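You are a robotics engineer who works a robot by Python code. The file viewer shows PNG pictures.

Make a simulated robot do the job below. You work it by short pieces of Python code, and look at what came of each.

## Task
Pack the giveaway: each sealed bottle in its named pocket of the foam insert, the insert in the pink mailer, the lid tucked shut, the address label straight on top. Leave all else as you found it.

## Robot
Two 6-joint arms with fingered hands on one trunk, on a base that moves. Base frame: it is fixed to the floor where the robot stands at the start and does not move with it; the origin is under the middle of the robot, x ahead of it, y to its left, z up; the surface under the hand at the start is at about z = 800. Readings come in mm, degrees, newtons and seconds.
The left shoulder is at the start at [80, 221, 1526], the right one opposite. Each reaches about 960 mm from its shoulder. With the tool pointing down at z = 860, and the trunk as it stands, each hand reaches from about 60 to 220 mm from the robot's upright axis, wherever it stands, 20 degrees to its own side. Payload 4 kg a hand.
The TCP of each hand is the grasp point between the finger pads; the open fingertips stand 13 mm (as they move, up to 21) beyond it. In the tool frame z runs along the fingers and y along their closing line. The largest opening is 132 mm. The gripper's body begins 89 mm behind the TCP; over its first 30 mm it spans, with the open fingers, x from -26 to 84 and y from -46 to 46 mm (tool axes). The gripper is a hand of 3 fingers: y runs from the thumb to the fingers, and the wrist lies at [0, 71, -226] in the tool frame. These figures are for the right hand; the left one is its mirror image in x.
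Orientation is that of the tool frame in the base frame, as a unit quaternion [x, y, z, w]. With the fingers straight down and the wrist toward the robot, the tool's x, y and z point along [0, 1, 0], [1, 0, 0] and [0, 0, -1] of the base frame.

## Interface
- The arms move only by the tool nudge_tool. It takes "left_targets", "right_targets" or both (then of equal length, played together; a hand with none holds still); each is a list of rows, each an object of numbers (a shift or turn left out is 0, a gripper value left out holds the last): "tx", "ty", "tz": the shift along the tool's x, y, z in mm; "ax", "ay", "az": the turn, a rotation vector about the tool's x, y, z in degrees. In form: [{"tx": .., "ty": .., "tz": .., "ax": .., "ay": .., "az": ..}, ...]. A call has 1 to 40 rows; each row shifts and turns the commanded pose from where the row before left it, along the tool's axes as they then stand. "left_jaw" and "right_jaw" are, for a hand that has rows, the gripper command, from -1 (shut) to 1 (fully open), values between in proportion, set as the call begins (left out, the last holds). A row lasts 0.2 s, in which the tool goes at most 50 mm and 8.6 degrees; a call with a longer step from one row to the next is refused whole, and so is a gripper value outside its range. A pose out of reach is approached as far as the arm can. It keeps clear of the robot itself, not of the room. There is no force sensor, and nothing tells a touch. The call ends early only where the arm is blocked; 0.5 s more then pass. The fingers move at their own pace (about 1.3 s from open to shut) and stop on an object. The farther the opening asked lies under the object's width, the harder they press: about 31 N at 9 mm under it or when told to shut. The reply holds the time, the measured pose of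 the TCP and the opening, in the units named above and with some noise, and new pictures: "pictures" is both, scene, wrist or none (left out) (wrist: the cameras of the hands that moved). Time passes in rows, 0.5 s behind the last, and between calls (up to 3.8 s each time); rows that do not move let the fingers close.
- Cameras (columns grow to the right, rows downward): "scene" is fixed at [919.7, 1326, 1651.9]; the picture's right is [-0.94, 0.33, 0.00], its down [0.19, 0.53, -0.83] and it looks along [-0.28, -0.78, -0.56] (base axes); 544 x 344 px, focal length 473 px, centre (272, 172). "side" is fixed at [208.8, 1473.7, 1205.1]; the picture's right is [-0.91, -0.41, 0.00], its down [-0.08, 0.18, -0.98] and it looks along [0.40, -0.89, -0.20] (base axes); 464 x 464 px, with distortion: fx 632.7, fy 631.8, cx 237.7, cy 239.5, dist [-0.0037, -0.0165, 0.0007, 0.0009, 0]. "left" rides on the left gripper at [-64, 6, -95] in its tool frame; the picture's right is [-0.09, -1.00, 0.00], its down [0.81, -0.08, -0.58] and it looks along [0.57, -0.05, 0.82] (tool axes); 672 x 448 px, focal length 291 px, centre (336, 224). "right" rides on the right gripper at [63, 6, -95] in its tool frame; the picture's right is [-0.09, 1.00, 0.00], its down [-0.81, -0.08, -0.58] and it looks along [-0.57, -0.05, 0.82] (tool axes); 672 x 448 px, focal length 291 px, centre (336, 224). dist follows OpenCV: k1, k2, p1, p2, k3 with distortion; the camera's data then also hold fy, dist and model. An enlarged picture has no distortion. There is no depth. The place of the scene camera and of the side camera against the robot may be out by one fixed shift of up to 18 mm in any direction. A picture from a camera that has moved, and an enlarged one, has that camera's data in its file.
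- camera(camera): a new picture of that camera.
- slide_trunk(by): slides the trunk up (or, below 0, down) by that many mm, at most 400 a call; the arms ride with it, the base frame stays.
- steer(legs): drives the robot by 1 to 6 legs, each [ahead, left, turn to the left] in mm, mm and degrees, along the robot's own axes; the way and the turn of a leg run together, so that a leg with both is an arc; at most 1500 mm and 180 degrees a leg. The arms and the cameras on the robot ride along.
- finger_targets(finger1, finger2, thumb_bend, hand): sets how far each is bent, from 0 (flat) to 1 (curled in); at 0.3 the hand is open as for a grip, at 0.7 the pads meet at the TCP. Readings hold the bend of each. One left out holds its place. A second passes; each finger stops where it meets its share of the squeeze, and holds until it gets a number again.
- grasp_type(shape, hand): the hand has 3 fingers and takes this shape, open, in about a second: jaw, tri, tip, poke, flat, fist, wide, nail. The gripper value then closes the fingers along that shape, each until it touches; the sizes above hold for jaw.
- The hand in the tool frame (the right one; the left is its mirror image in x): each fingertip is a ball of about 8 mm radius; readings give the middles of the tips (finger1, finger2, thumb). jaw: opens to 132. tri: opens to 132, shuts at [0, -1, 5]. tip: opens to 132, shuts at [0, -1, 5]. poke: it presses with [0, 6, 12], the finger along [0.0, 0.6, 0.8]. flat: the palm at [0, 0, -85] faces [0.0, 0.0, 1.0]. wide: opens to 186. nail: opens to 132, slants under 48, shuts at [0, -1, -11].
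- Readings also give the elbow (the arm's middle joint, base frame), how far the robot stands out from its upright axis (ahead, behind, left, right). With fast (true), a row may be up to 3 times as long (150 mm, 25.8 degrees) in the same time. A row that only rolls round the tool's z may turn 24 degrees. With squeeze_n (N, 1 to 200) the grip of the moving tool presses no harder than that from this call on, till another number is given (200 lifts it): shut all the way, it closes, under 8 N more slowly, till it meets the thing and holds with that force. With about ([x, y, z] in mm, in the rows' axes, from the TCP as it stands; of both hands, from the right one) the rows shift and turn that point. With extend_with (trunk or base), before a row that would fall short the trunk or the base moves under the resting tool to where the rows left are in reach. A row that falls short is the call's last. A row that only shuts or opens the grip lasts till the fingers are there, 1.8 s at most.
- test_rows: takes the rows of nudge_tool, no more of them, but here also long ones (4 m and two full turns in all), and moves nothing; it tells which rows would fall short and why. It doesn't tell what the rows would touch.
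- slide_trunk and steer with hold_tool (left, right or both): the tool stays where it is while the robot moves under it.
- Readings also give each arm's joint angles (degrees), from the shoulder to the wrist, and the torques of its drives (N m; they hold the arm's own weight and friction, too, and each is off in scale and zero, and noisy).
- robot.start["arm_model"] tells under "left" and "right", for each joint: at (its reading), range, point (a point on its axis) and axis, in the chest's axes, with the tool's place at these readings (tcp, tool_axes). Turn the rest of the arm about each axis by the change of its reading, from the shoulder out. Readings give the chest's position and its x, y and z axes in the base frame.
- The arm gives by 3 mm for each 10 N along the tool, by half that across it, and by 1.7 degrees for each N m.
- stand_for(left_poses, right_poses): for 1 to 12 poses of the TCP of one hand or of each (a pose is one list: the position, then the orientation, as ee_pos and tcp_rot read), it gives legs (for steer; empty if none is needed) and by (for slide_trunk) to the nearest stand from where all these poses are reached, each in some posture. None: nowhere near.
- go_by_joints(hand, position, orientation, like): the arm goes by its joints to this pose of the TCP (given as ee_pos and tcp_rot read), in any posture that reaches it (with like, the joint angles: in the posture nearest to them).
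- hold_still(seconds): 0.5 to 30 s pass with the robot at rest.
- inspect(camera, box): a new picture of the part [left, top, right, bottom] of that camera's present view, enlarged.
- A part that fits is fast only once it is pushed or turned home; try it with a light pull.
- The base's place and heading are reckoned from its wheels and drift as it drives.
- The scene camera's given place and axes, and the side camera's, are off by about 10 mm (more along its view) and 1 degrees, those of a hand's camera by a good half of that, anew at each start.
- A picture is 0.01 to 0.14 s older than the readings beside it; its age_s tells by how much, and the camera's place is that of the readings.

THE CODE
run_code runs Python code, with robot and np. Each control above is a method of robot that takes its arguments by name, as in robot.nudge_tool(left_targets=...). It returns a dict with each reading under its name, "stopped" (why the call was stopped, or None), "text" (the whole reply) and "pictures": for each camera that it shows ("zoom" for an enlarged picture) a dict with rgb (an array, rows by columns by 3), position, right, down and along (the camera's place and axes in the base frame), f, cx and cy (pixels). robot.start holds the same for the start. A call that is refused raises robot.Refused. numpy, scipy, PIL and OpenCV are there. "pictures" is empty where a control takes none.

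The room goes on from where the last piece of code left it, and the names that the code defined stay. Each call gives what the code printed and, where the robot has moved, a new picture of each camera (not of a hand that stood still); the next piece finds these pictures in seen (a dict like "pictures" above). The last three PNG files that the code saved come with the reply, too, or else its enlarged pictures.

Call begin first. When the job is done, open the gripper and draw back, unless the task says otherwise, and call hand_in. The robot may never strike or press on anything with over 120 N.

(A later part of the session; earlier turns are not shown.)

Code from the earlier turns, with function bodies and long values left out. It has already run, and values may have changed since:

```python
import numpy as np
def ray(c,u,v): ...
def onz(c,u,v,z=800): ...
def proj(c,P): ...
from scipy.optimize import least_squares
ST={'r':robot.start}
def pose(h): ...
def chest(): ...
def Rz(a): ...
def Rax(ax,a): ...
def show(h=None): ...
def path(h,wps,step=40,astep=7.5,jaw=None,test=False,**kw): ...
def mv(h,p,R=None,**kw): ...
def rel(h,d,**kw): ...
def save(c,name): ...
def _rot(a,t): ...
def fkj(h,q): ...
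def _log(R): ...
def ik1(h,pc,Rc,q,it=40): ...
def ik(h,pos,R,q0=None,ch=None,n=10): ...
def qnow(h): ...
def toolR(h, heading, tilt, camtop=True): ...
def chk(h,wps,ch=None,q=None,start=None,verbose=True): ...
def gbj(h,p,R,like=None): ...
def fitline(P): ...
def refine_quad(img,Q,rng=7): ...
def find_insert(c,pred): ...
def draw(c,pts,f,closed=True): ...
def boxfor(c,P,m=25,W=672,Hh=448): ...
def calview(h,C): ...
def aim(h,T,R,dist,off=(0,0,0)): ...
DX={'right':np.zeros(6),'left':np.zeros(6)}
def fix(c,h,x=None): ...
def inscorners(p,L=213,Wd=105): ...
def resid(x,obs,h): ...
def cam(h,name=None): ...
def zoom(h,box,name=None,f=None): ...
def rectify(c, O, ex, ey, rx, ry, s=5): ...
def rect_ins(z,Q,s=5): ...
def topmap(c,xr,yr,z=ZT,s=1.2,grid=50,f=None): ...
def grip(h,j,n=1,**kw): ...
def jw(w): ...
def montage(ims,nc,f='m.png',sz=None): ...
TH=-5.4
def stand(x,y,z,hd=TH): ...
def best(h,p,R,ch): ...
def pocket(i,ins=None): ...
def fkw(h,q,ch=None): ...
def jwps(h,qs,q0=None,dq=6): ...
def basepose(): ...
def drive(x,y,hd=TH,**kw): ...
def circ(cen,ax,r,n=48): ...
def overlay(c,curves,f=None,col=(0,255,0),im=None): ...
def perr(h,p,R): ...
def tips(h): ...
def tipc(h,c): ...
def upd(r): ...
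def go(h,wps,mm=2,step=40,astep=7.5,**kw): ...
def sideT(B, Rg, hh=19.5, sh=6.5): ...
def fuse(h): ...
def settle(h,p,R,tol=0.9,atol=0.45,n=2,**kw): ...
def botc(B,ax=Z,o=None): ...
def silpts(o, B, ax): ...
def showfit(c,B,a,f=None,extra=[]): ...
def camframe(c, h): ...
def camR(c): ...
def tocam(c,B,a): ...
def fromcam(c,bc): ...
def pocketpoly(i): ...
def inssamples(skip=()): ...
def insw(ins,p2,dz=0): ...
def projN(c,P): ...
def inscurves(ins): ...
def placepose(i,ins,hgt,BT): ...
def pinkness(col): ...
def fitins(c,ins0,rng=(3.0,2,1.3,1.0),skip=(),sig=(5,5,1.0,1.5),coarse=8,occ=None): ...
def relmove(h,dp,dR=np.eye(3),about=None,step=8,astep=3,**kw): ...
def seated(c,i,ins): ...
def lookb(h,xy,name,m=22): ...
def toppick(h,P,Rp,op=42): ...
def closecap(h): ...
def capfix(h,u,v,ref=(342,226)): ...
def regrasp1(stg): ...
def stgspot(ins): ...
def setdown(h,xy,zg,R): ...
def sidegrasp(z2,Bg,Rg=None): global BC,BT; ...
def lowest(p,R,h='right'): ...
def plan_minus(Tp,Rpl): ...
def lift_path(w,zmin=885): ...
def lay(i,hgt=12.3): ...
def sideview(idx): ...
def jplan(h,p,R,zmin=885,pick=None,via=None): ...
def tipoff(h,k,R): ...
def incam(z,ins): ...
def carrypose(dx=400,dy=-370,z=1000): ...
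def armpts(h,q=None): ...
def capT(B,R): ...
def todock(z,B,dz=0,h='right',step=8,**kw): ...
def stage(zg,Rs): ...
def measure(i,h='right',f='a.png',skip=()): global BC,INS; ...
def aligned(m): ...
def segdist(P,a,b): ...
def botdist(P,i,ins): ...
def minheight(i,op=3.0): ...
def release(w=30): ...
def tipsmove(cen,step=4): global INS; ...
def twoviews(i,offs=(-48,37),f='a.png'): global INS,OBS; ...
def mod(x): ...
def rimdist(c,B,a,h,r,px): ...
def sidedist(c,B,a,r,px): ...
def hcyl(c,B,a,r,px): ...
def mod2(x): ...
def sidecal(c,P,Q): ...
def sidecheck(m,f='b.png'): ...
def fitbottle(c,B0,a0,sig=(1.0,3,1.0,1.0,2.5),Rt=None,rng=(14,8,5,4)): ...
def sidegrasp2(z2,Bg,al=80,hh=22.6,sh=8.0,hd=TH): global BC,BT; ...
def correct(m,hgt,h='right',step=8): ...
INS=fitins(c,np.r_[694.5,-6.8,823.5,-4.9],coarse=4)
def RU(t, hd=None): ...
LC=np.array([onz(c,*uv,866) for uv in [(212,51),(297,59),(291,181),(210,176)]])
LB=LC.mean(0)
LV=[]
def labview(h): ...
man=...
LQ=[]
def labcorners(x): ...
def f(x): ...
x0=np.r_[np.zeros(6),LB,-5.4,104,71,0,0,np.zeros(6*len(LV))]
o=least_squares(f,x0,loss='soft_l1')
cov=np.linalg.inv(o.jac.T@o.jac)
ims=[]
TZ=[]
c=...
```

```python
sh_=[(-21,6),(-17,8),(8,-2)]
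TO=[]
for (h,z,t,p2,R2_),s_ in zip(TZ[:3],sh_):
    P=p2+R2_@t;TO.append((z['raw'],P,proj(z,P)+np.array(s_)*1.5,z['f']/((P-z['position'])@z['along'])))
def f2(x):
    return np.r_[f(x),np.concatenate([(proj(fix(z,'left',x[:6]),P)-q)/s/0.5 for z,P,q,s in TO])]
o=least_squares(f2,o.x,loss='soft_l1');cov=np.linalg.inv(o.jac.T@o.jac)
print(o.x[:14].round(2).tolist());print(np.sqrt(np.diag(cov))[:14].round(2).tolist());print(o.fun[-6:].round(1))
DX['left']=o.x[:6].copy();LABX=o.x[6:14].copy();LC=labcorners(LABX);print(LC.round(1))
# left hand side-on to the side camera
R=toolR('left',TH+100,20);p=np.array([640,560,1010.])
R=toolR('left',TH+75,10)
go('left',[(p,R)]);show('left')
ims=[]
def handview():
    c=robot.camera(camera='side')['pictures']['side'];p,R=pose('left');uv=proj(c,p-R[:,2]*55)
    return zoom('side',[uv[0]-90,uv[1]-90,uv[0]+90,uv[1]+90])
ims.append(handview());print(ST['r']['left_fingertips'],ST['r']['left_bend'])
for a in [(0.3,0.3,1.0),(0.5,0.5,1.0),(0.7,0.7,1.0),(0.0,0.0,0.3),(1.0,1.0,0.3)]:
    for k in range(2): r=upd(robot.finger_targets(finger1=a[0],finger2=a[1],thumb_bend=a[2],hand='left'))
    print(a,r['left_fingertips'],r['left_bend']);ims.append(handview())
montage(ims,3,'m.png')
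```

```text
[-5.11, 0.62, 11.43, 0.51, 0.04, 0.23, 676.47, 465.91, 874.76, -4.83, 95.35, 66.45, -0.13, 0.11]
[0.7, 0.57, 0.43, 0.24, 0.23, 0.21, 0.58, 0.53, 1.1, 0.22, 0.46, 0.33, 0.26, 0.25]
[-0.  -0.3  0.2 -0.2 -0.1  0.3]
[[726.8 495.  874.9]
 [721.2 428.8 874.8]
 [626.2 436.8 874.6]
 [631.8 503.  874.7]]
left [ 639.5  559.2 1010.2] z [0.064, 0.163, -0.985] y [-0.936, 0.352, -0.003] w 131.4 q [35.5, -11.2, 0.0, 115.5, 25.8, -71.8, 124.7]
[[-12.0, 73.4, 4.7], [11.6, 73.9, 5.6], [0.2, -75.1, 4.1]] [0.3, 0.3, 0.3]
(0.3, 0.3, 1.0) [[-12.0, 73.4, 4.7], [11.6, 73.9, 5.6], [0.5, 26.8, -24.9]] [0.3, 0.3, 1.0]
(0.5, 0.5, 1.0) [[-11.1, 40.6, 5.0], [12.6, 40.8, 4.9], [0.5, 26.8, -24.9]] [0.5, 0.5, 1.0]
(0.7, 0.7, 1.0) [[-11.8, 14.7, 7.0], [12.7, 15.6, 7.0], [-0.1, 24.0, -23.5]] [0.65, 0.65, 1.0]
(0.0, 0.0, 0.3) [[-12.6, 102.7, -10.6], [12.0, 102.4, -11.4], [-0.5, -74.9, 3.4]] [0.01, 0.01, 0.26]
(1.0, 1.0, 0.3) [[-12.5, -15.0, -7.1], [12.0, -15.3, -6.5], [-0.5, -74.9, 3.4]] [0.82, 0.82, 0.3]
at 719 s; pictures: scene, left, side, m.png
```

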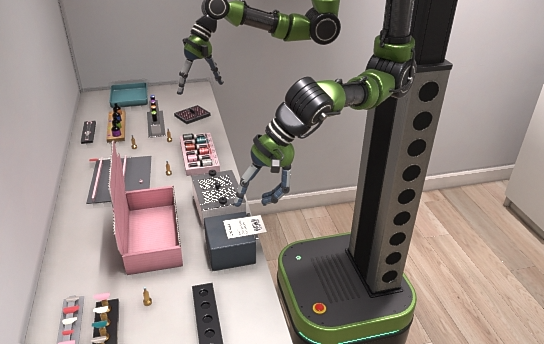

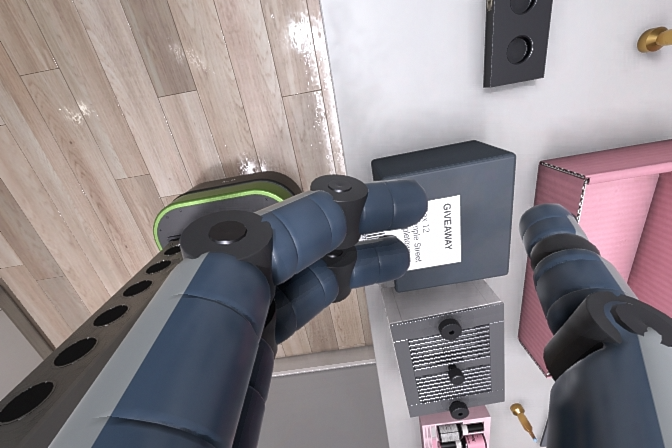

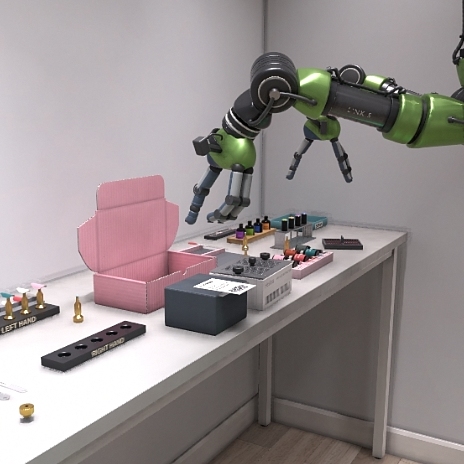

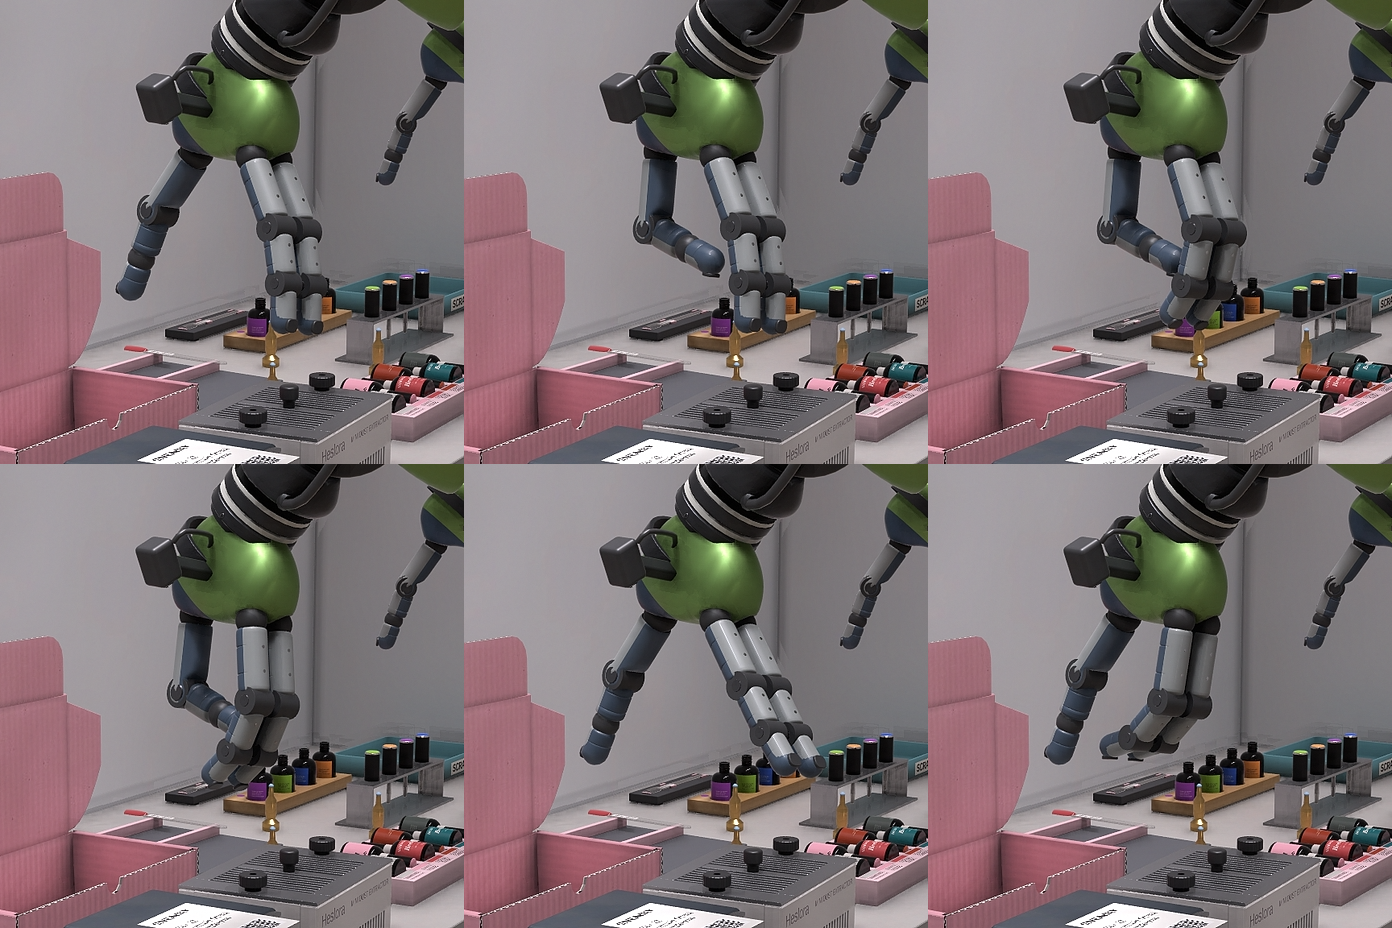

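```python
r=upd(robot.grasp_type(shape='jaw',hand='left'))
MV=[]
for hd,tl,p in [(TH+25,35,[740,400,1040]),(TH,50,[760,350,1000]),(TH+45,15,[800,400,1010])]:
    R=toolR('left',hd,tl);print(best('left',p,R,chest())[:1])
    try: go('left',[(np.array(p,float),R)])
    except RuntimeError as e: print(e);continue
    upd(robot.hold_still(seconds=0.5));MV.append(cam('left'));show('left')
RIM0=np.array([[850.4,485.6,861],[826.9,229.1,861],[956.3,216,861],[979.7,472,861]])+[-8,-6,0]
montage([overlay(c,[list(RIM0)+[RIM0[0]]]) for c in MV],2,'m.png')
```

```text
[(33, [11, -11, 0, 114, 35, -65, 87])]
left [ 741.   399.5 1038.7] z [0.538, 0.198, -0.819] y [-0.34, 0.94, 0.004] w 130.7 q [10.7, -11.9, 0.0, 114.8, 34.5, -64.4, 87.2]
[(47, [14, -11, 0, 100, 57, -65, 43])]
left [ 759.8  351.9 1000.9] z [0.766, -0.079, -0.638] y [0.099, 0.995, -0.004] w 130.7 q [13.9, -11.7, 0.0, 101.4, 57.8, -65.3, 42.6]
[(47, [9, 6, 0, 96, 26, -68, 118])]
left [ 801.6  398.7 1008.7] z [0.195, 0.167, -0.966] y [-0.638, 0.77, 0.005] w 130.7 q [8.3, 5.8, 0.0, 96.7, 25.1, -68.5, 119.2]
at 727 s; pictures: scene, left, side, m.png
```

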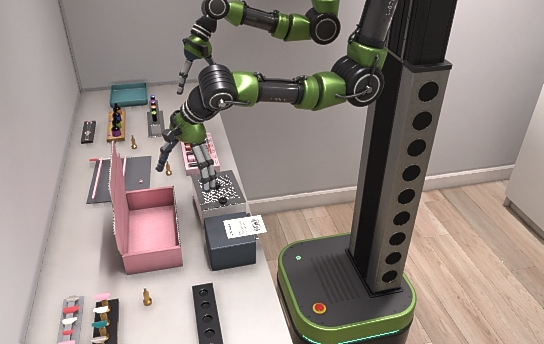

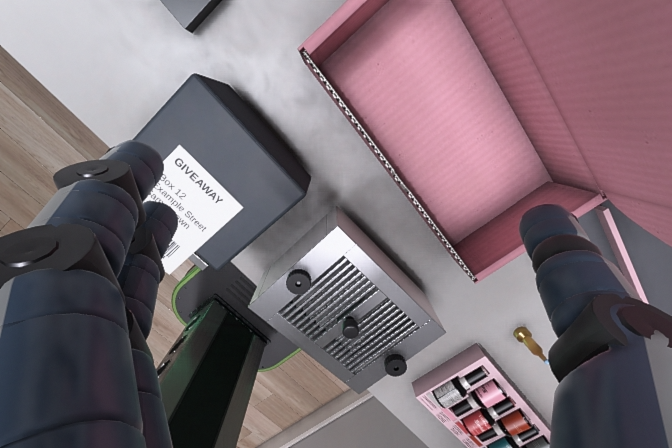

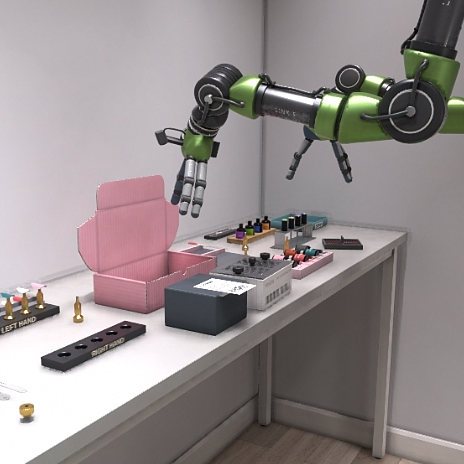

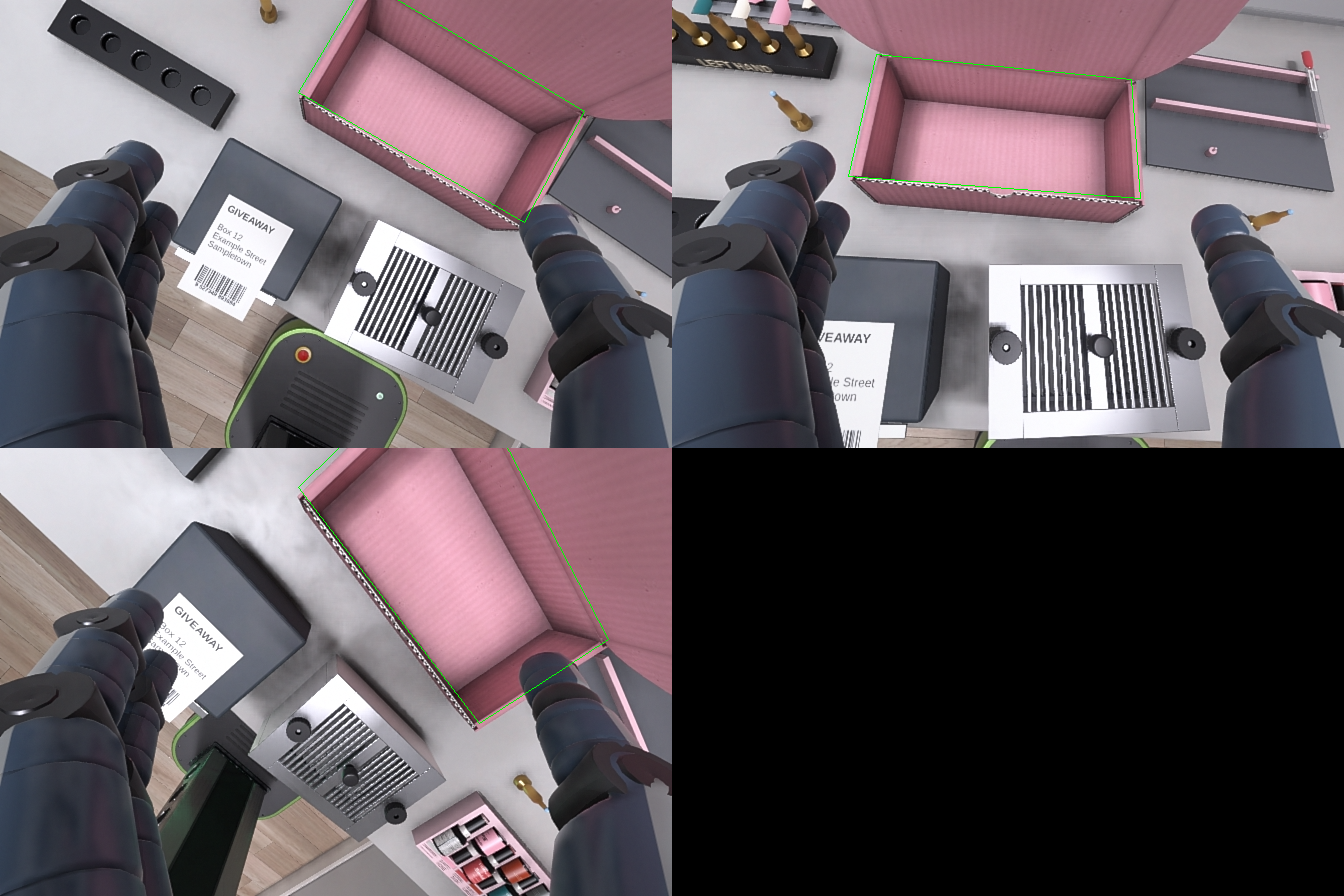

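```python
MZ={}
def corners4(tag,h='left',half=45):
    c=cam(h);out=[]
    for i,P in enumerate(RIM0):
        uv=proj(c,P*0.93+0.07*RIM0.mean(0)-[0,0,18]);x=int(np.clip(uv[0]-half*1.5,0,672-3*half));y=int(np.clip(uv[1]-half,0,448-2*half))
        z=zoom(h,[x,y,x+3*half,y+2*half]);out.append(z)
    MZ[tag]=out;return out
R=toolR('left',TH,42);go('left',[(np.array([805,345,985.]),R)]);upd(robot.hold_still(seconds=0.5));show('left')
a=corners4('A');montage([a[3],a[2],a[0],a[1]],2,'m.png')
```

```text
left [803.9 345.5 987.4] z [0.666, -0.064, -0.743] y [0.093, 0.996, -0.003] w 130.7 q [11.0, -2.0, 0.0, 93.5, 51.7, -68.5, 53.3]
at 730 s; pictures: scene, left, side, m.png
```

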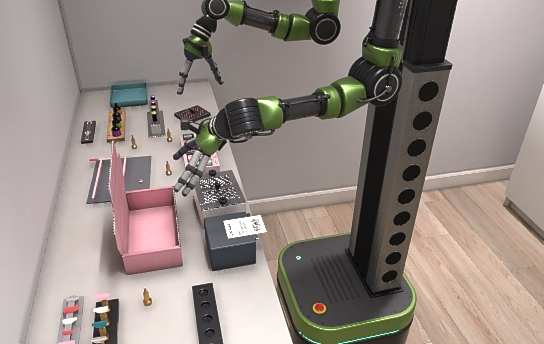

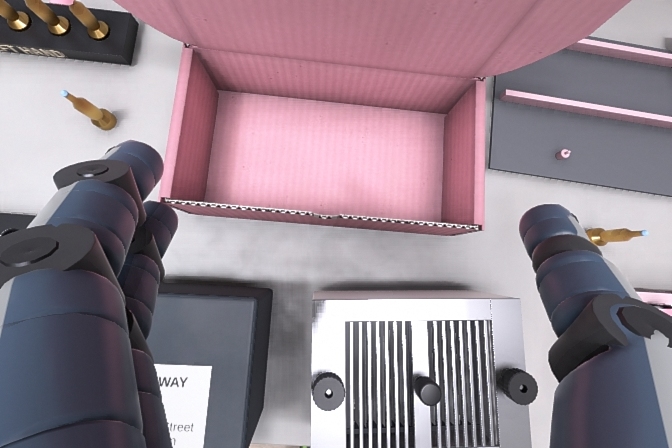

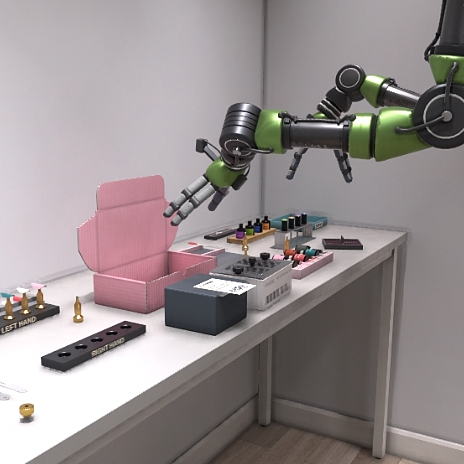

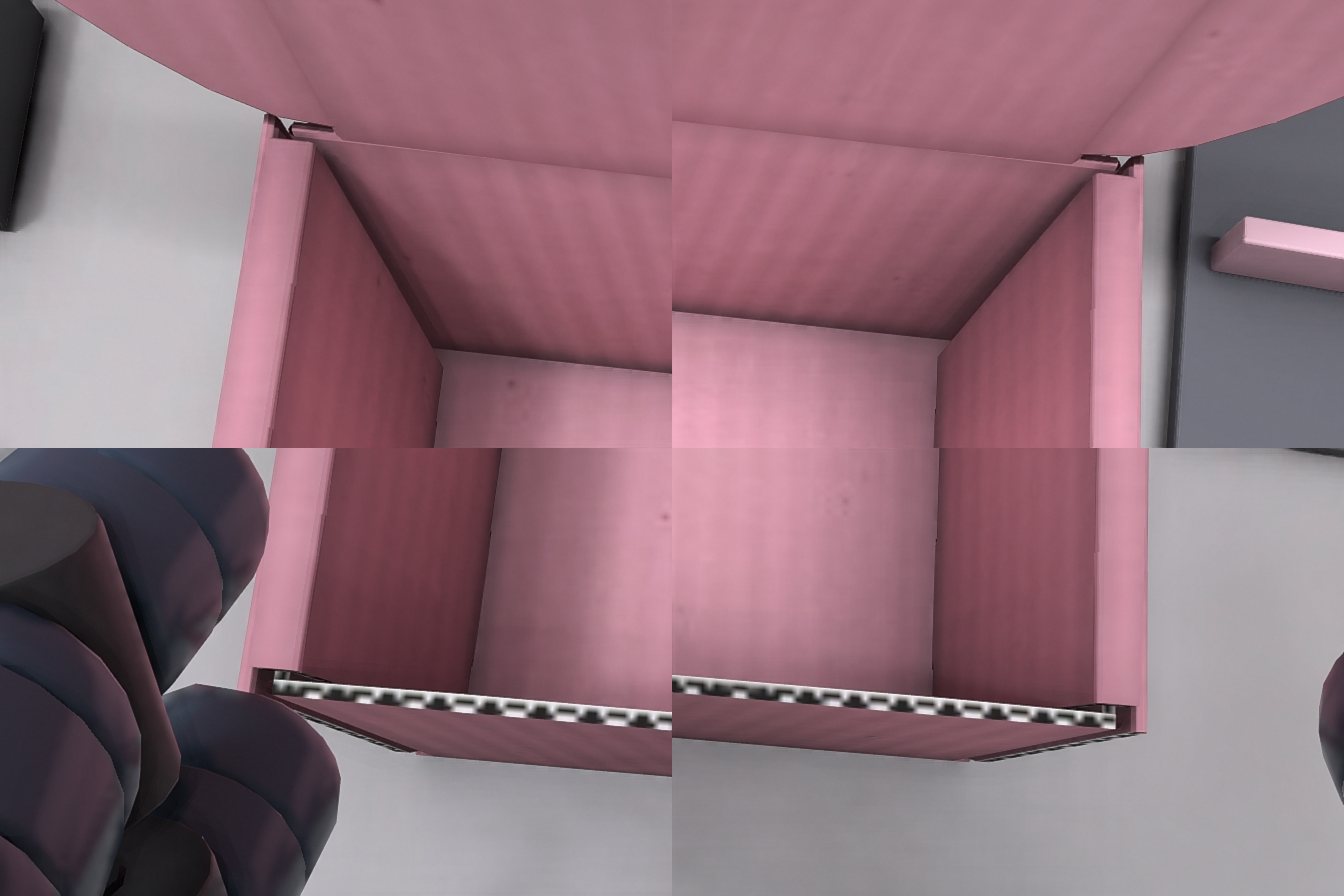

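```python
a=MZ['A']
def bw(B,u,v,z):return np.array([B[0],B[1],0])+Rz(B[2])@np.array([u,v,z])
# params: x,y,yaw,zrim,Lo,Wo,Li,zfloor
def model(x):
    B=x[:3];zr,Lo,Wo,Li,zf=x[3:8];t=2.8
    return [(a[3],(264,115),bw(B,Wo/2,Lo/2,zr)),(a[3],(312,142),bw(B,Wo/2-5,Li/2,zr)),(a[3],(441,349),bw(B,Wo/2-t,Li/2,zf)),
    (a[2],(1143-672,156),bw(B,Wo/2,-Lo/2,zr)),(a[2],(1094-672,173),bw(B,Wo/2-5,-Li/2,zr)),(a[2],(942-672,340),bw(B,Wo/2-t,-Li/2,zf)),
    (a[0],(238,691-448),bw(B,-Wo/2,Lo/2,zr)),(a[0],(301,671-448),bw(B,-Wo/2+4,Li/2,zr)),
    (a[1],(1146-672,733-448),bw(B,-Wo/2,-Lo/2,zr)),(a[1],(1095-672,705-448),bw(B,-Wo/2+4,-Li/2,zr))]
def f(x):return np.r_[np.concatenate([(proj(c,P)-np.array(q))/5 for c,q,P in model(x)]),(x[7]-803.3)/0.7]
o=least_squares(f,[895,345,-5.2,861,257,130,237,803]);print(o.x.round(1),o.fun.round(1))
BX=o.x.copy()
def tobox(P,B=None):
    B=BX if B is None else B
    return Rz(-B[2])@(np.array(P)-[B[0],B[1],0])
for c,q in [(a[0],(275,693-448)),(a[0],(672,728-448)),(a[0],(275,679-448)),(a[0],(672,712-448)),(a[1],(0,692-448)),(a[1],(0,677-448)),(a[3],(333,127)),(a[3],(333,134)),(a[2],(1082-672,155))]:
    print(q,tobox(onz(c,*q,BX[3])).round(1))
for c,q in [(a[0],(417,755-448)),(a[1],(970-672,762-448))]:print(tobox(onz(c,*q,801)).round(1))
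def boxcurves(B=None):
    B=BX if B is None else B
    zr,Lo,Wo,Li,zf=BX[3:8];q=lambda u,v,z:[bw(B,a*u,b*v,z) for a,b in((1,1),(1,-1),(-1,-1),(-1,1),(1,1))]
    return [q(Wo/2,Lo/2,zr),q(Wo/2-2.8,Li/2,zr),q(Wo/2-2.8,Li/2,zf)]
montage([overlay(c,boxcurves()) for c in MV]+[overlay(cam('left'),boxcurves())],2,'m.png')
```

```text
[891.7 340.8  -6.  864.3 256.7 134.2 239.4 803.3] [ 0.3 -0.9  0.5  0.4 -0.3 -0.1 -0.2 -0.1 -0.   0.7 -0.3  0.1 -0.2  0.4 -0.3  0.2  0.2 -0.3  0.2 -0.4 -0. ]
(275, 245) [-66.6 122.8 864.3]
(672, 280) [-66.8  62.9 864.3]
(275, 231) [-64.5 123.1 864.3]
(672, 264) [-64.3  63.2 864.3]
(0, 244) [-67.2 -49.9 864.3]
(0, 229) [-64.8 -49.8 864.3]
(333, 127) [ 65.5 117.2 864.3]
(333, 134) [ 64.3 117.  864.3]
(410, 155) [  65.9 -117.5  864.3]
[-66.3 127.4 801. ]
[ -66.5 -128.1  801. ]
at 730 s; pictures: m.png
```

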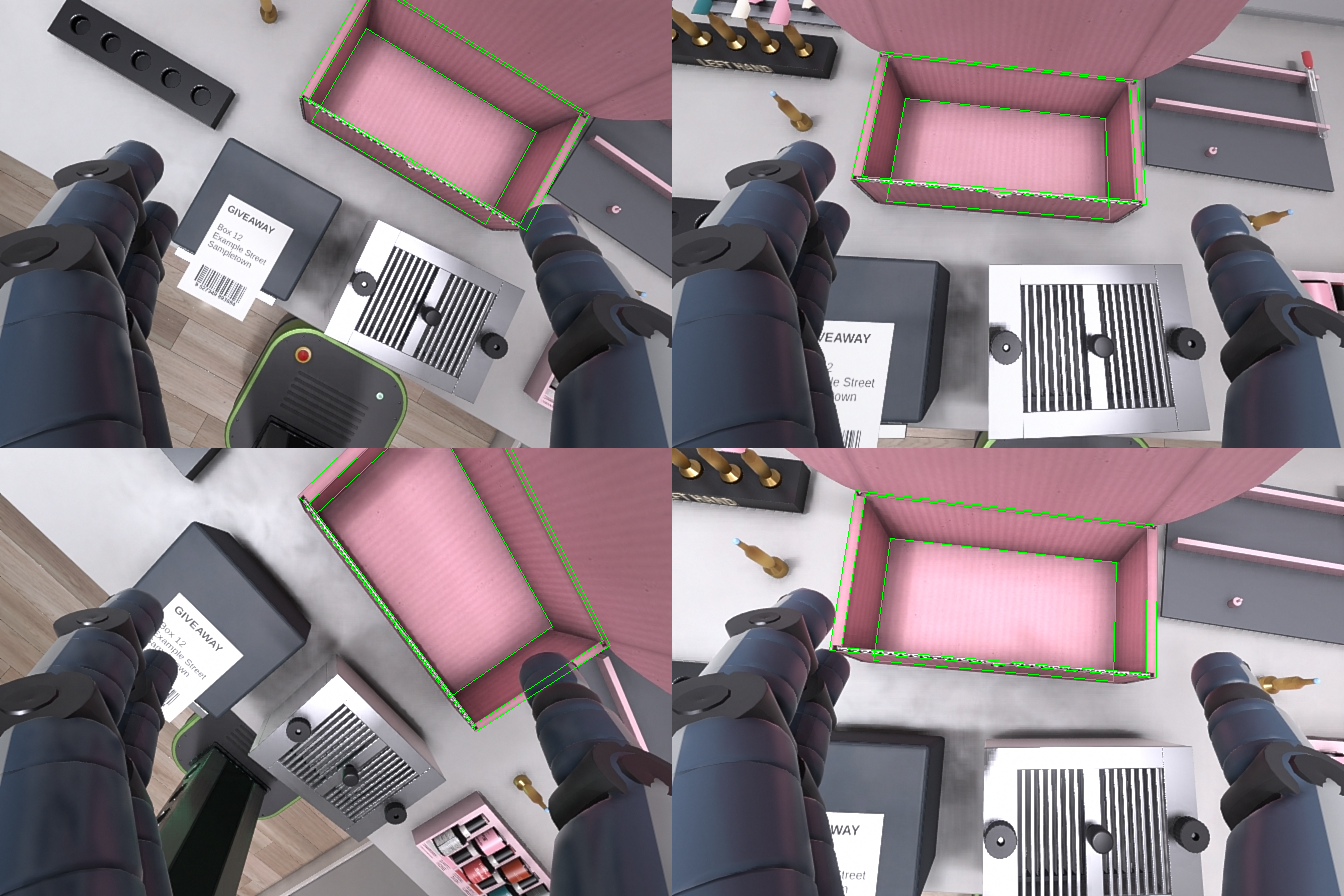

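```python
B=BX[:3].copy()
def sv(name=None,box=(50,150,250,350)):
    return zoom('side',list(box),name)
def scv(name=None,box=(70,125,270,290)):
    return zoom('scene',list(box),name)
ims=[sv()]
R=toolR('left',TH,58)
go('left',[(bw(B,-20,10,970),R)],jaw=-0.8)
go('left',[(bw(B,40,10,968),R)],step=15)
ims.append(sv())
go('left',[(bw(B,70,10,968),R)],step=4);ims.append(sv());show('left')
montage(ims,3,'m.png')
```

```text
left [964.6 344.5 966.8] z [0.844, -0.081, -0.531] y [0.096, 0.995, 0.0] w 12.0 q [10.0, 21.2, 0.0, 51.5, 72.9, -51.4, 18.2]
at 735 s; pictures: scene, left, side, m.png
```

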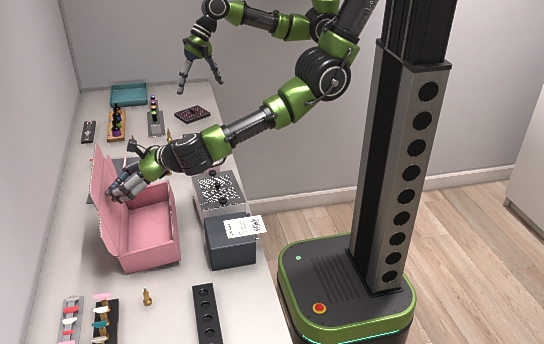

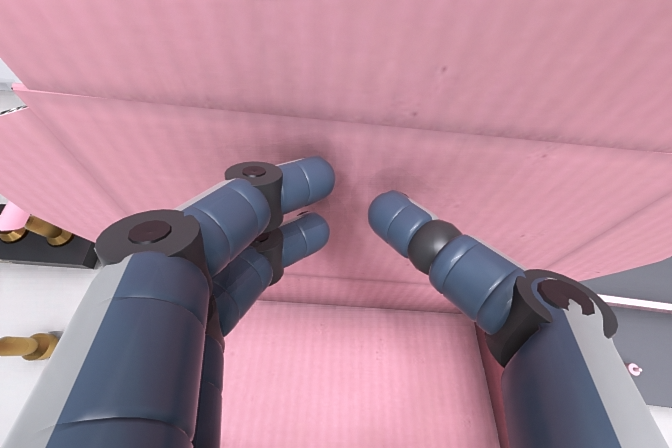

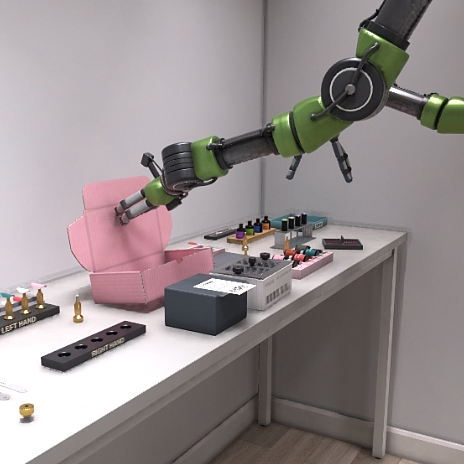

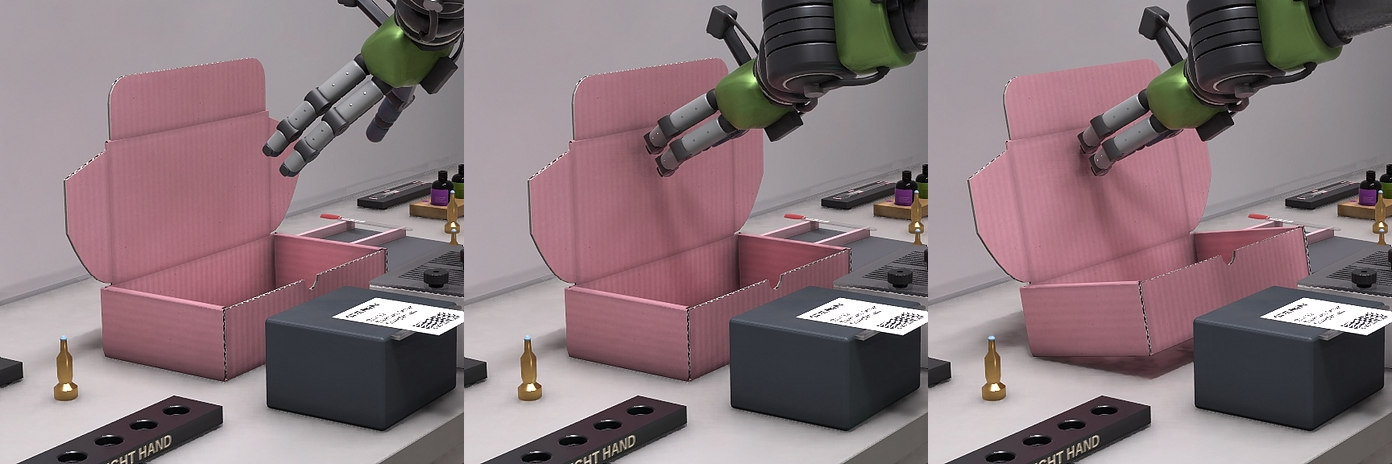

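```python
go('left',[(bw(B,38,10,968),R)],step=2.5)
go('left',[(bw(B,-20,10,975),R)],step=15)
R=toolR('left',TH,42);go('left',[(np.array([805,345,985.]),R)],jaw=1.0);upd(robot.hold_still(seconds=0.5))
c=cam('left');overlay(c,boxcurves(),'m.png');save(sv(),'s.png')
```

```text
at 742 s; pictures: scene, left, side, m.png, s.png
```

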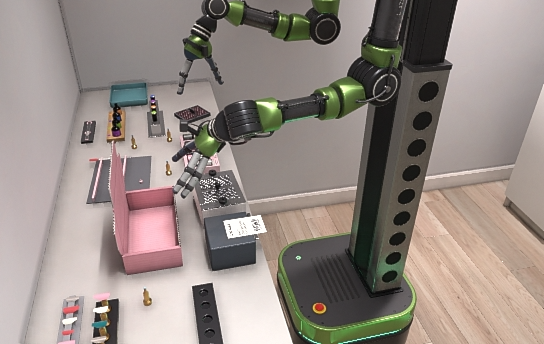

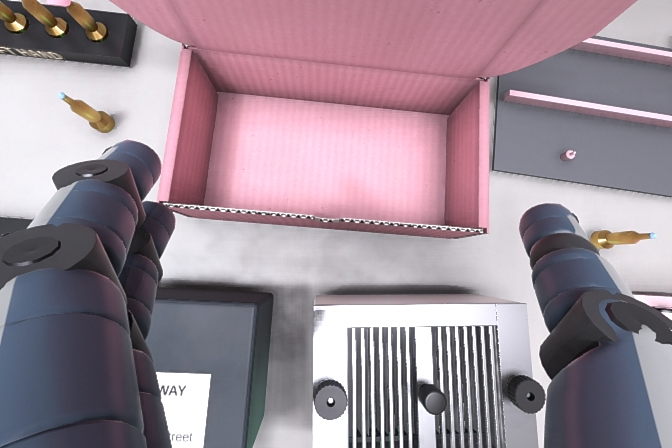

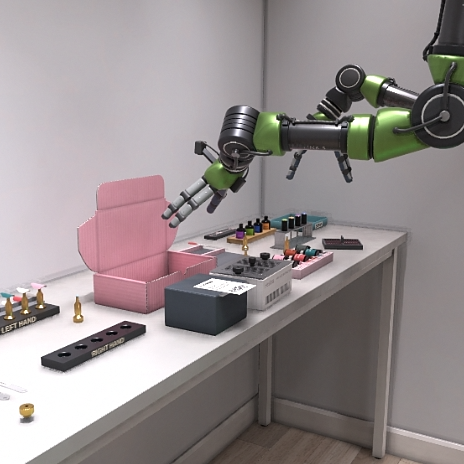

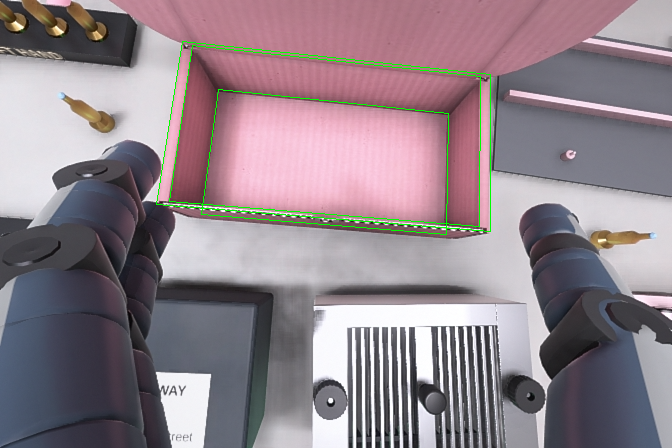

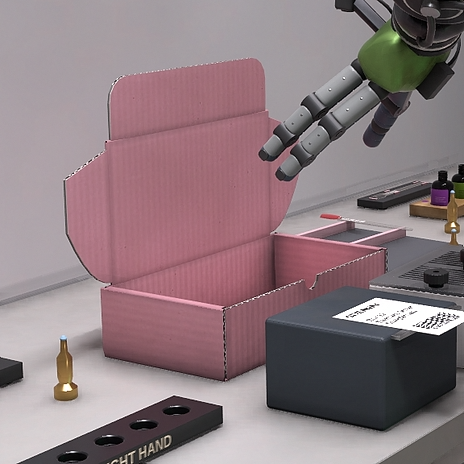

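```python
go('left',[(np.array([700,470,1030.]),toolR('left',TH+10,35))])
FK={};ims=[]
for b_ in (0.22,0.3,0.38):
    for k in range(2): r=upd(robot.finger_targets(finger1=b_,finger2=b_,thumb_bend=1.0,hand='left'))
    c=cam('left');FK[b_]=(c,camframe(c,'left'),r['left_fingertips'],r['left_bend']);print(b_,r['left_fingertips'],r['left_bend']);ims.append(c)
montage(ims,2,'m.png')
```

```text
0.22 [[-11.5, 82.9, 1.1], [11.8, 82.2, 1.4], [-0.5, 27.6, -26.2]] [0.22, 0.22, 1.0]
0.3 [[-13.1, 74.7, 4.9], [11.9, 73.1, 4.8], [-0.5, 27.6, -26.2]] [0.29, 0.3, 1.0]
0.38 [[-12.2, 61.0, 5.5], [11.6, 60.9, 6.1], [-0.5, 27.6, -26.2]] [0.38, 0.38, 1.0]
at 752 s; pictures: scene, left, side, m.png
```

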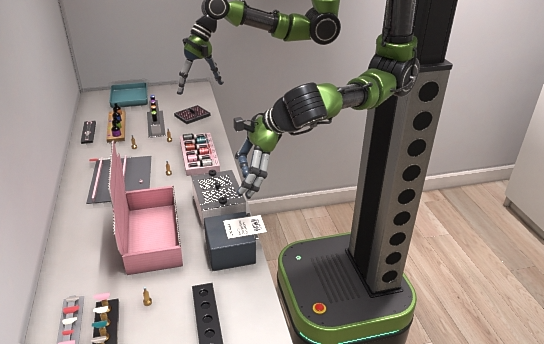

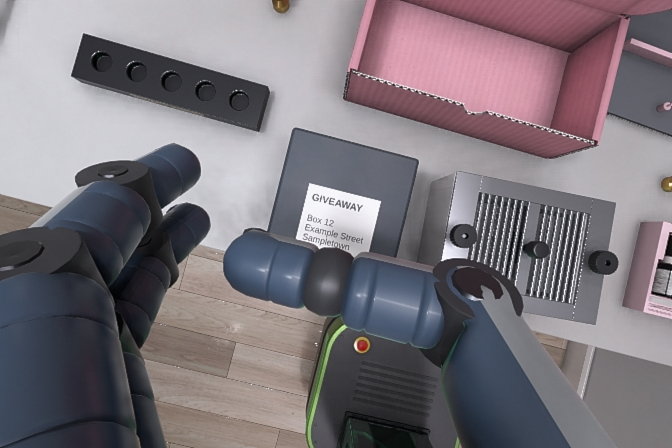

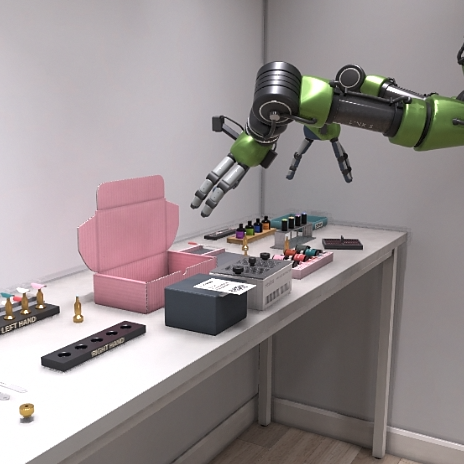

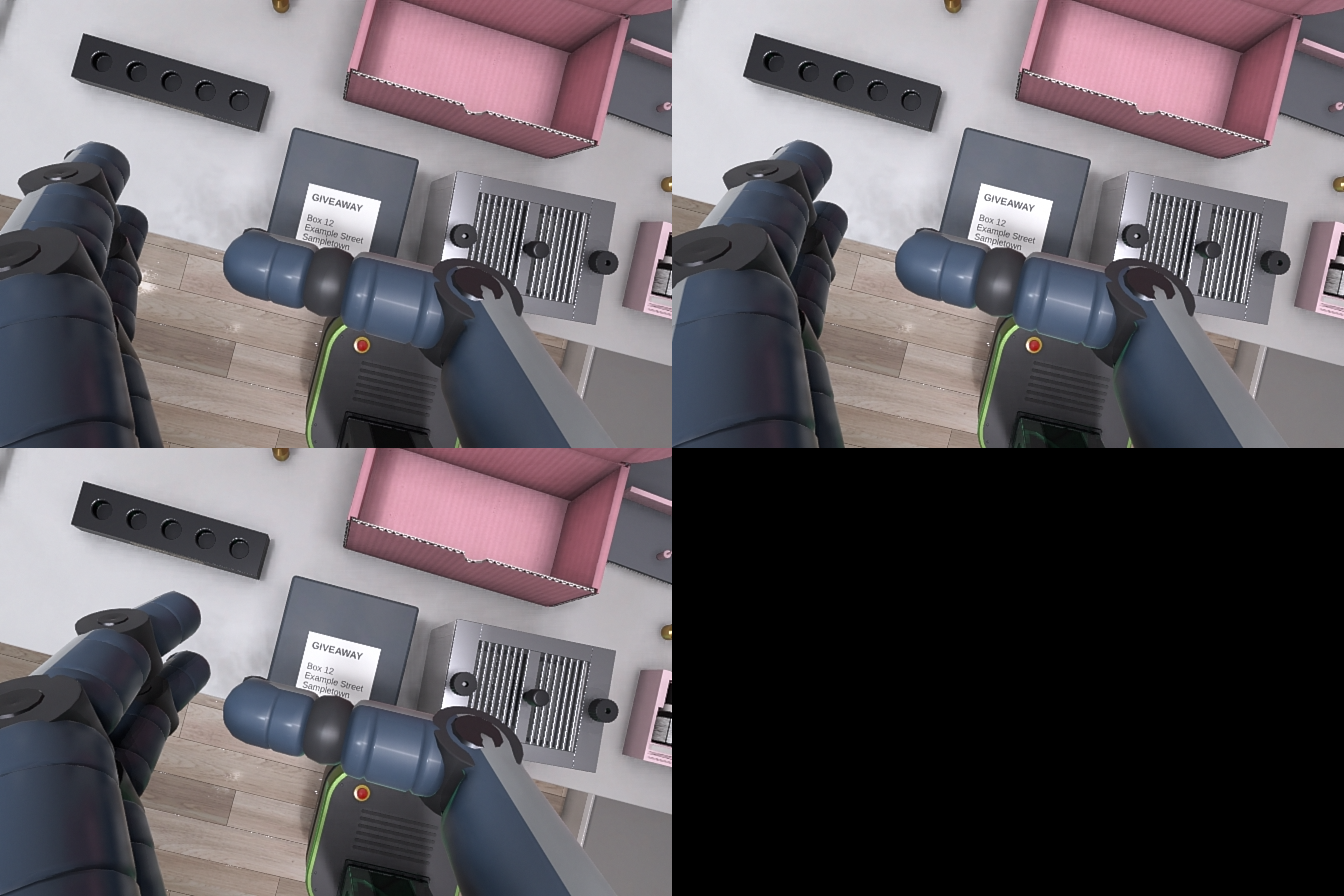

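```python
def ontool(c,pr,uv,x):
    p,R=pr;o,d=ray(c,*uv);o=R.T@(o-p);d=R.T@d;return o+d*(x-o[0])/d[0]
obs={0.22:[(64,172),(13,254)],0.3:[(755-672,171),(690-672,254)],0.38:[(112,621-448),(27,705-448)]}
for b_,(c,pr,tp,_) in FK.items():
    t=np.array(tp[0]);d=ontool(c,pr,obs[b_][0],-22);k=ontool(c,pr,obs[b_][1],-23)
    an=lambda a,b:(round(np.degrees(np.arctan2(a[1]-b[1],a[2]-b[2])),1),round(np.hypot(a[1]-b[1],a[2]-b[2]),1))
    print(b_,t,d.round(1),k.round(1),'distal',an(t,d),'middle',an(d,k),'all',an(t,k))
print('thumb pip',ontool(c,pr,(478,733-448),-12.5).round(1))
# hook pose
def hookR(phi,gam=5,splay=16):
    Rb=Rz(B[2]);R0=toolR('left',0,0)
    return Rb@Rax([1,0,0],-phi)@Rax([0,1,0],-gam)@Rax([1,0,0],-splay)@R0
R=hookR(45);print(R.round(2))
TL=np.array([0,82.5,1.2])
for bx,by,cz in [(400,395,1560),(400,395,1480),(400,330,1560),(400,330,1480),(340,330,1480),(340,330,1400),(440,330,1480),(400,270,1480)]:
    ch=stand(bx,by,cz);print('stand',bx,by,cz)
    for phi,v,z in [(50,84,888),(25,98,850),(5,104,812)]:
        R=hookR(phi);print('   L',phi,best('left',bw(B,-25,v,z)-R@TL,R,ch)[:2])
    print('   R',best('right',bw(B,-9,6,880),toolR('right',B[2]-90,-25.5),ch)[:2],best('right',bw(B,-9,6,960),toolR('right',B[2]-90,0),ch)[:1])
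```

```text
0.22 [-11.5  82.9   1.1] [-22.   70.9 -23.3] [-23.   56.7 -52.1] distal (np.float64(26.2), np.float64(27.1)) middle (np.float64(26.3), np.float64(32.1)) all (np.float64(26.2), np.float64(59.3))
0.3 [-13.1  74.7   4.9] [-22.   67.5 -22. ] [-23.  56. -52.] distal (np.float64(14.9), np.float64(27.9)) middle (np.float64(21.0), np.float64(32.1)) all (np.float64(18.2), np.float64(59.9))
0.38 [-12.2  61.    5.5] [-22.   61.  -21.8] [-23.   54.3 -52.5] distal (np.float64(-0.1), np.float64(27.3)) middle (np.float64(12.4), np.float64(31.4)) all (np.float64(6.6), np.float64(58.4))
thumb pip [-12.5 -24.2 -41.5]
[[-1.   0.1 -0. ]
 [ 0.   0.5 -0.9]
 [-0.1 -0.9 -0.5]]
stand 400 395 1560
   L 50 [(12, [9, 10, 0, 49, -79, 103, -122]), (11, [9, 10, 0, 49, 101, -104, 58])]
   L 25 [(29, [1, 5, 0, 63, 82, -86, 64]), (29, [1, 5, 0, 63, -98, 86, -116])]
   L 5 [(45, [-8, 5, 0, 62, 66, -70, 69]), (45, [-8, 5, 0, 62, -114, 70, -111])]
   R [(17, [-20, -2, 0, 81, 8, -34, -155])] [(30, [-33, 3, 0, 93, -24, -63, -142])]
stand 400 395 1480
   L 50 [(15, [9, 2, 0, 74, 104, -100, 75]), (15, [9, 2, 0, 74, -76, 100, -105])]
   L 25 [(27, [1, 0, 0, 83, 81, -88, 79]), (27, [1, 0, 0, 83, -99, 88, -101])]
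   L 5 [(38, [-8, 0, 0, 82, 62, -77, 83]), (38, [-8, 0, 0, 82, -118, 77, -97])]
   R [(20, [-20, -4, 0, 97, 6, -47, -152])] [(25, [-33, 4, 0, 105, -22, -75, -147])]
stand 400 330 1560
   L 50 [(3, [18, 12, 0, 46, 96, -112, 58]), (3, [18, 12, 0, 46, -84, 112, -122])]
   L 25 [(20, [11, 5, 0, 63, 78, -95, 62]), (20, [11, 5, 0, 63, -102, 95, -118])]
   L 5 [(36, [2, 4, 0, 64, 63, -79, 66]), (36, [1, 4, 0, 64, -117, 79, -115])]
   R [(34, [-30, 2, 0, 77, -4, -33, -138])] [(38, [-41, 8, 0, 87, -28, -65, -134])]
stand 400 330 1480
   L 50 [(6, [18, 4, 0, 72, 103, -109, 77]), (6, [18, 4, 0, 72, -77, 109, -103])]
   L 25 [(17, [11, 0, 0, 83, 80, -98, 77]), (17, [11, 0, 0, 83, -100, 98, -103])]
   L 5 [(29, [2, -1, 0, 84, 61, -86, 79]), (29, [2, -1, 0, 84, -119, 86, -101])]
   R [(33, [-30, -1, 0, 93, -3, -47, -139])] [(32, [-41, 9, 0, 99, -26, -77, -140])]
stand 340 330 1480
   L 50 [(7, [17, 14, 0, 58, 102, -108, 73]), (7, [17, 14, 0, 58, -78, 108, -107])]
   L 25 [(18, [10, 10, 0, 71, 80, -97, 75]), (18, [10, 10, 0, 71, -100, 97, -105])]
   L 5 [(30, [2, 9, 0, 73, 62, -85, 77]), (30, [2, 9, 0, 73, -118, 85, -103])]
   R [(28, [-26, 8, 0, 83, 0, -45, -144])] [(30, [-37, 17, 0, 88, -24, -73, -142])]
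stand 340 330 1400
   L 50 [(11, [17, 10, 0, 78, 106, -104, 89]), (11, [17, 10, 0, 78, -74, 104, -91])]
   L 25 [(16, [10, 8, 0, 87, 82, -99, 89]), (16, [10, 8, 0, 87, -98, 99, -91])]
   L 5 [(23, [2, 7, 0, 88, 61, -92, 89]), (23, [2, 7, 0, 88, -119, 92, -91])]
   R [(28, [-26, 8, 0, 96, 0, -58, -144])] [(25, [-37, 20, 0, 97, -23, -84, -147])]
stand 440 330 1480
   L 50 [(5, [20, -2, 0, 79, 103, -110, 78]), (5, [20, -2, 0, 79, -77, 110, -102])]
   L 25 [(16, [12, -6, 0, 90, -100, 99, -102]), (16, [12, -6, 0, 89, 80, -99, 78])]
   L 5 [(30, [1, -7, 0, 91, -118, 85, -101]), (29, [1, -7, 0, 90, 62, -86, 79])]
   R [(37, [-32, -6, 0, 99, -6, -47, -135])] [(34, [-44, 4, 0, 105, -27, -80, -138])]
stand 400 270 1480
   L 50 []
   L 25 [(8, [20, 2, 0, 81, 79, -107, 75]), (8, [20, 2, 0, 81, -101, 107, -105])]
   L 5 [(21, [11, -1, 0, 84, 60, -94, 74]), (21, [11, -1, 0, 84, -120, 94, -106])]
   R [(44, [-37, 4, 0, 88, -11, -47, -128])] [(37, [-47, 15, 0, 91, -29, -78, -134])]
at 752 s; pictures: none, as the robot has not moved
```

```python
drive(215,30)
R2p=toolR('right',INS[3]-90,0);p=np.array([690,10,975.])
print(best('right',p,R2p,chest()),best('right',[695,25,822],R2p,chest()))
w=jplan('right',p,R2p,zmin=935,pick=lambda q:q[5]<0)
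for a_,b_ in w[::5]:print(a_.round(),lowest(a_,b_).round())
show('left')
```

```text
base [217.7, 37.7, -5.5]
[(31, [-36, 4, 0, 95, -24, -66, -141]), (8, [-36, 4, 0, 95, 156, 66, 39])] [(50, [-38, 11, 0, 59, -36, -42, -122]), (19, [-38, 11, 0, 59, 145, 42, 58])]
plan 50 [ -36.1    3.5    0.    94.7  -24.3  -66.1 -140.5] 0.9 23.4 x range 684.0 836.0 y -240.0 47.0
[ 684. -213. 1029.] [ 703. -173. 1014.]
[ 719. -237. 1035.] [ 723. -200. 1006.]
[ 763. -236. 1055.] [ 756. -212. 1015.]
[ 805. -204. 1079.] [ 795. -200. 1034.]
[ 831. -146. 1096.] [ 763. -138. 1034.]
[ 834.  -75. 1096.] [ 766.  -65. 1035.]
[ 813.  -10. 1078.] [ 755.  -52. 1020.]
[ 775.   34. 1046.] [ 769.   20. 1002.]
[ 733.   47. 1011.] [738.  18. 975.]
[701.  33. 984.] [722.  -2. 960.]
left [ 715.   326.3 1031.2] z [0.575, 0.045, -0.817] y [-0.083, 0.997, -0.003] w 32.6 q [32.7, -12.7, 0.0, 113.9, 50.0, -88.0, 58.6]
at 754 s; pictures: scene, right, left, side
```

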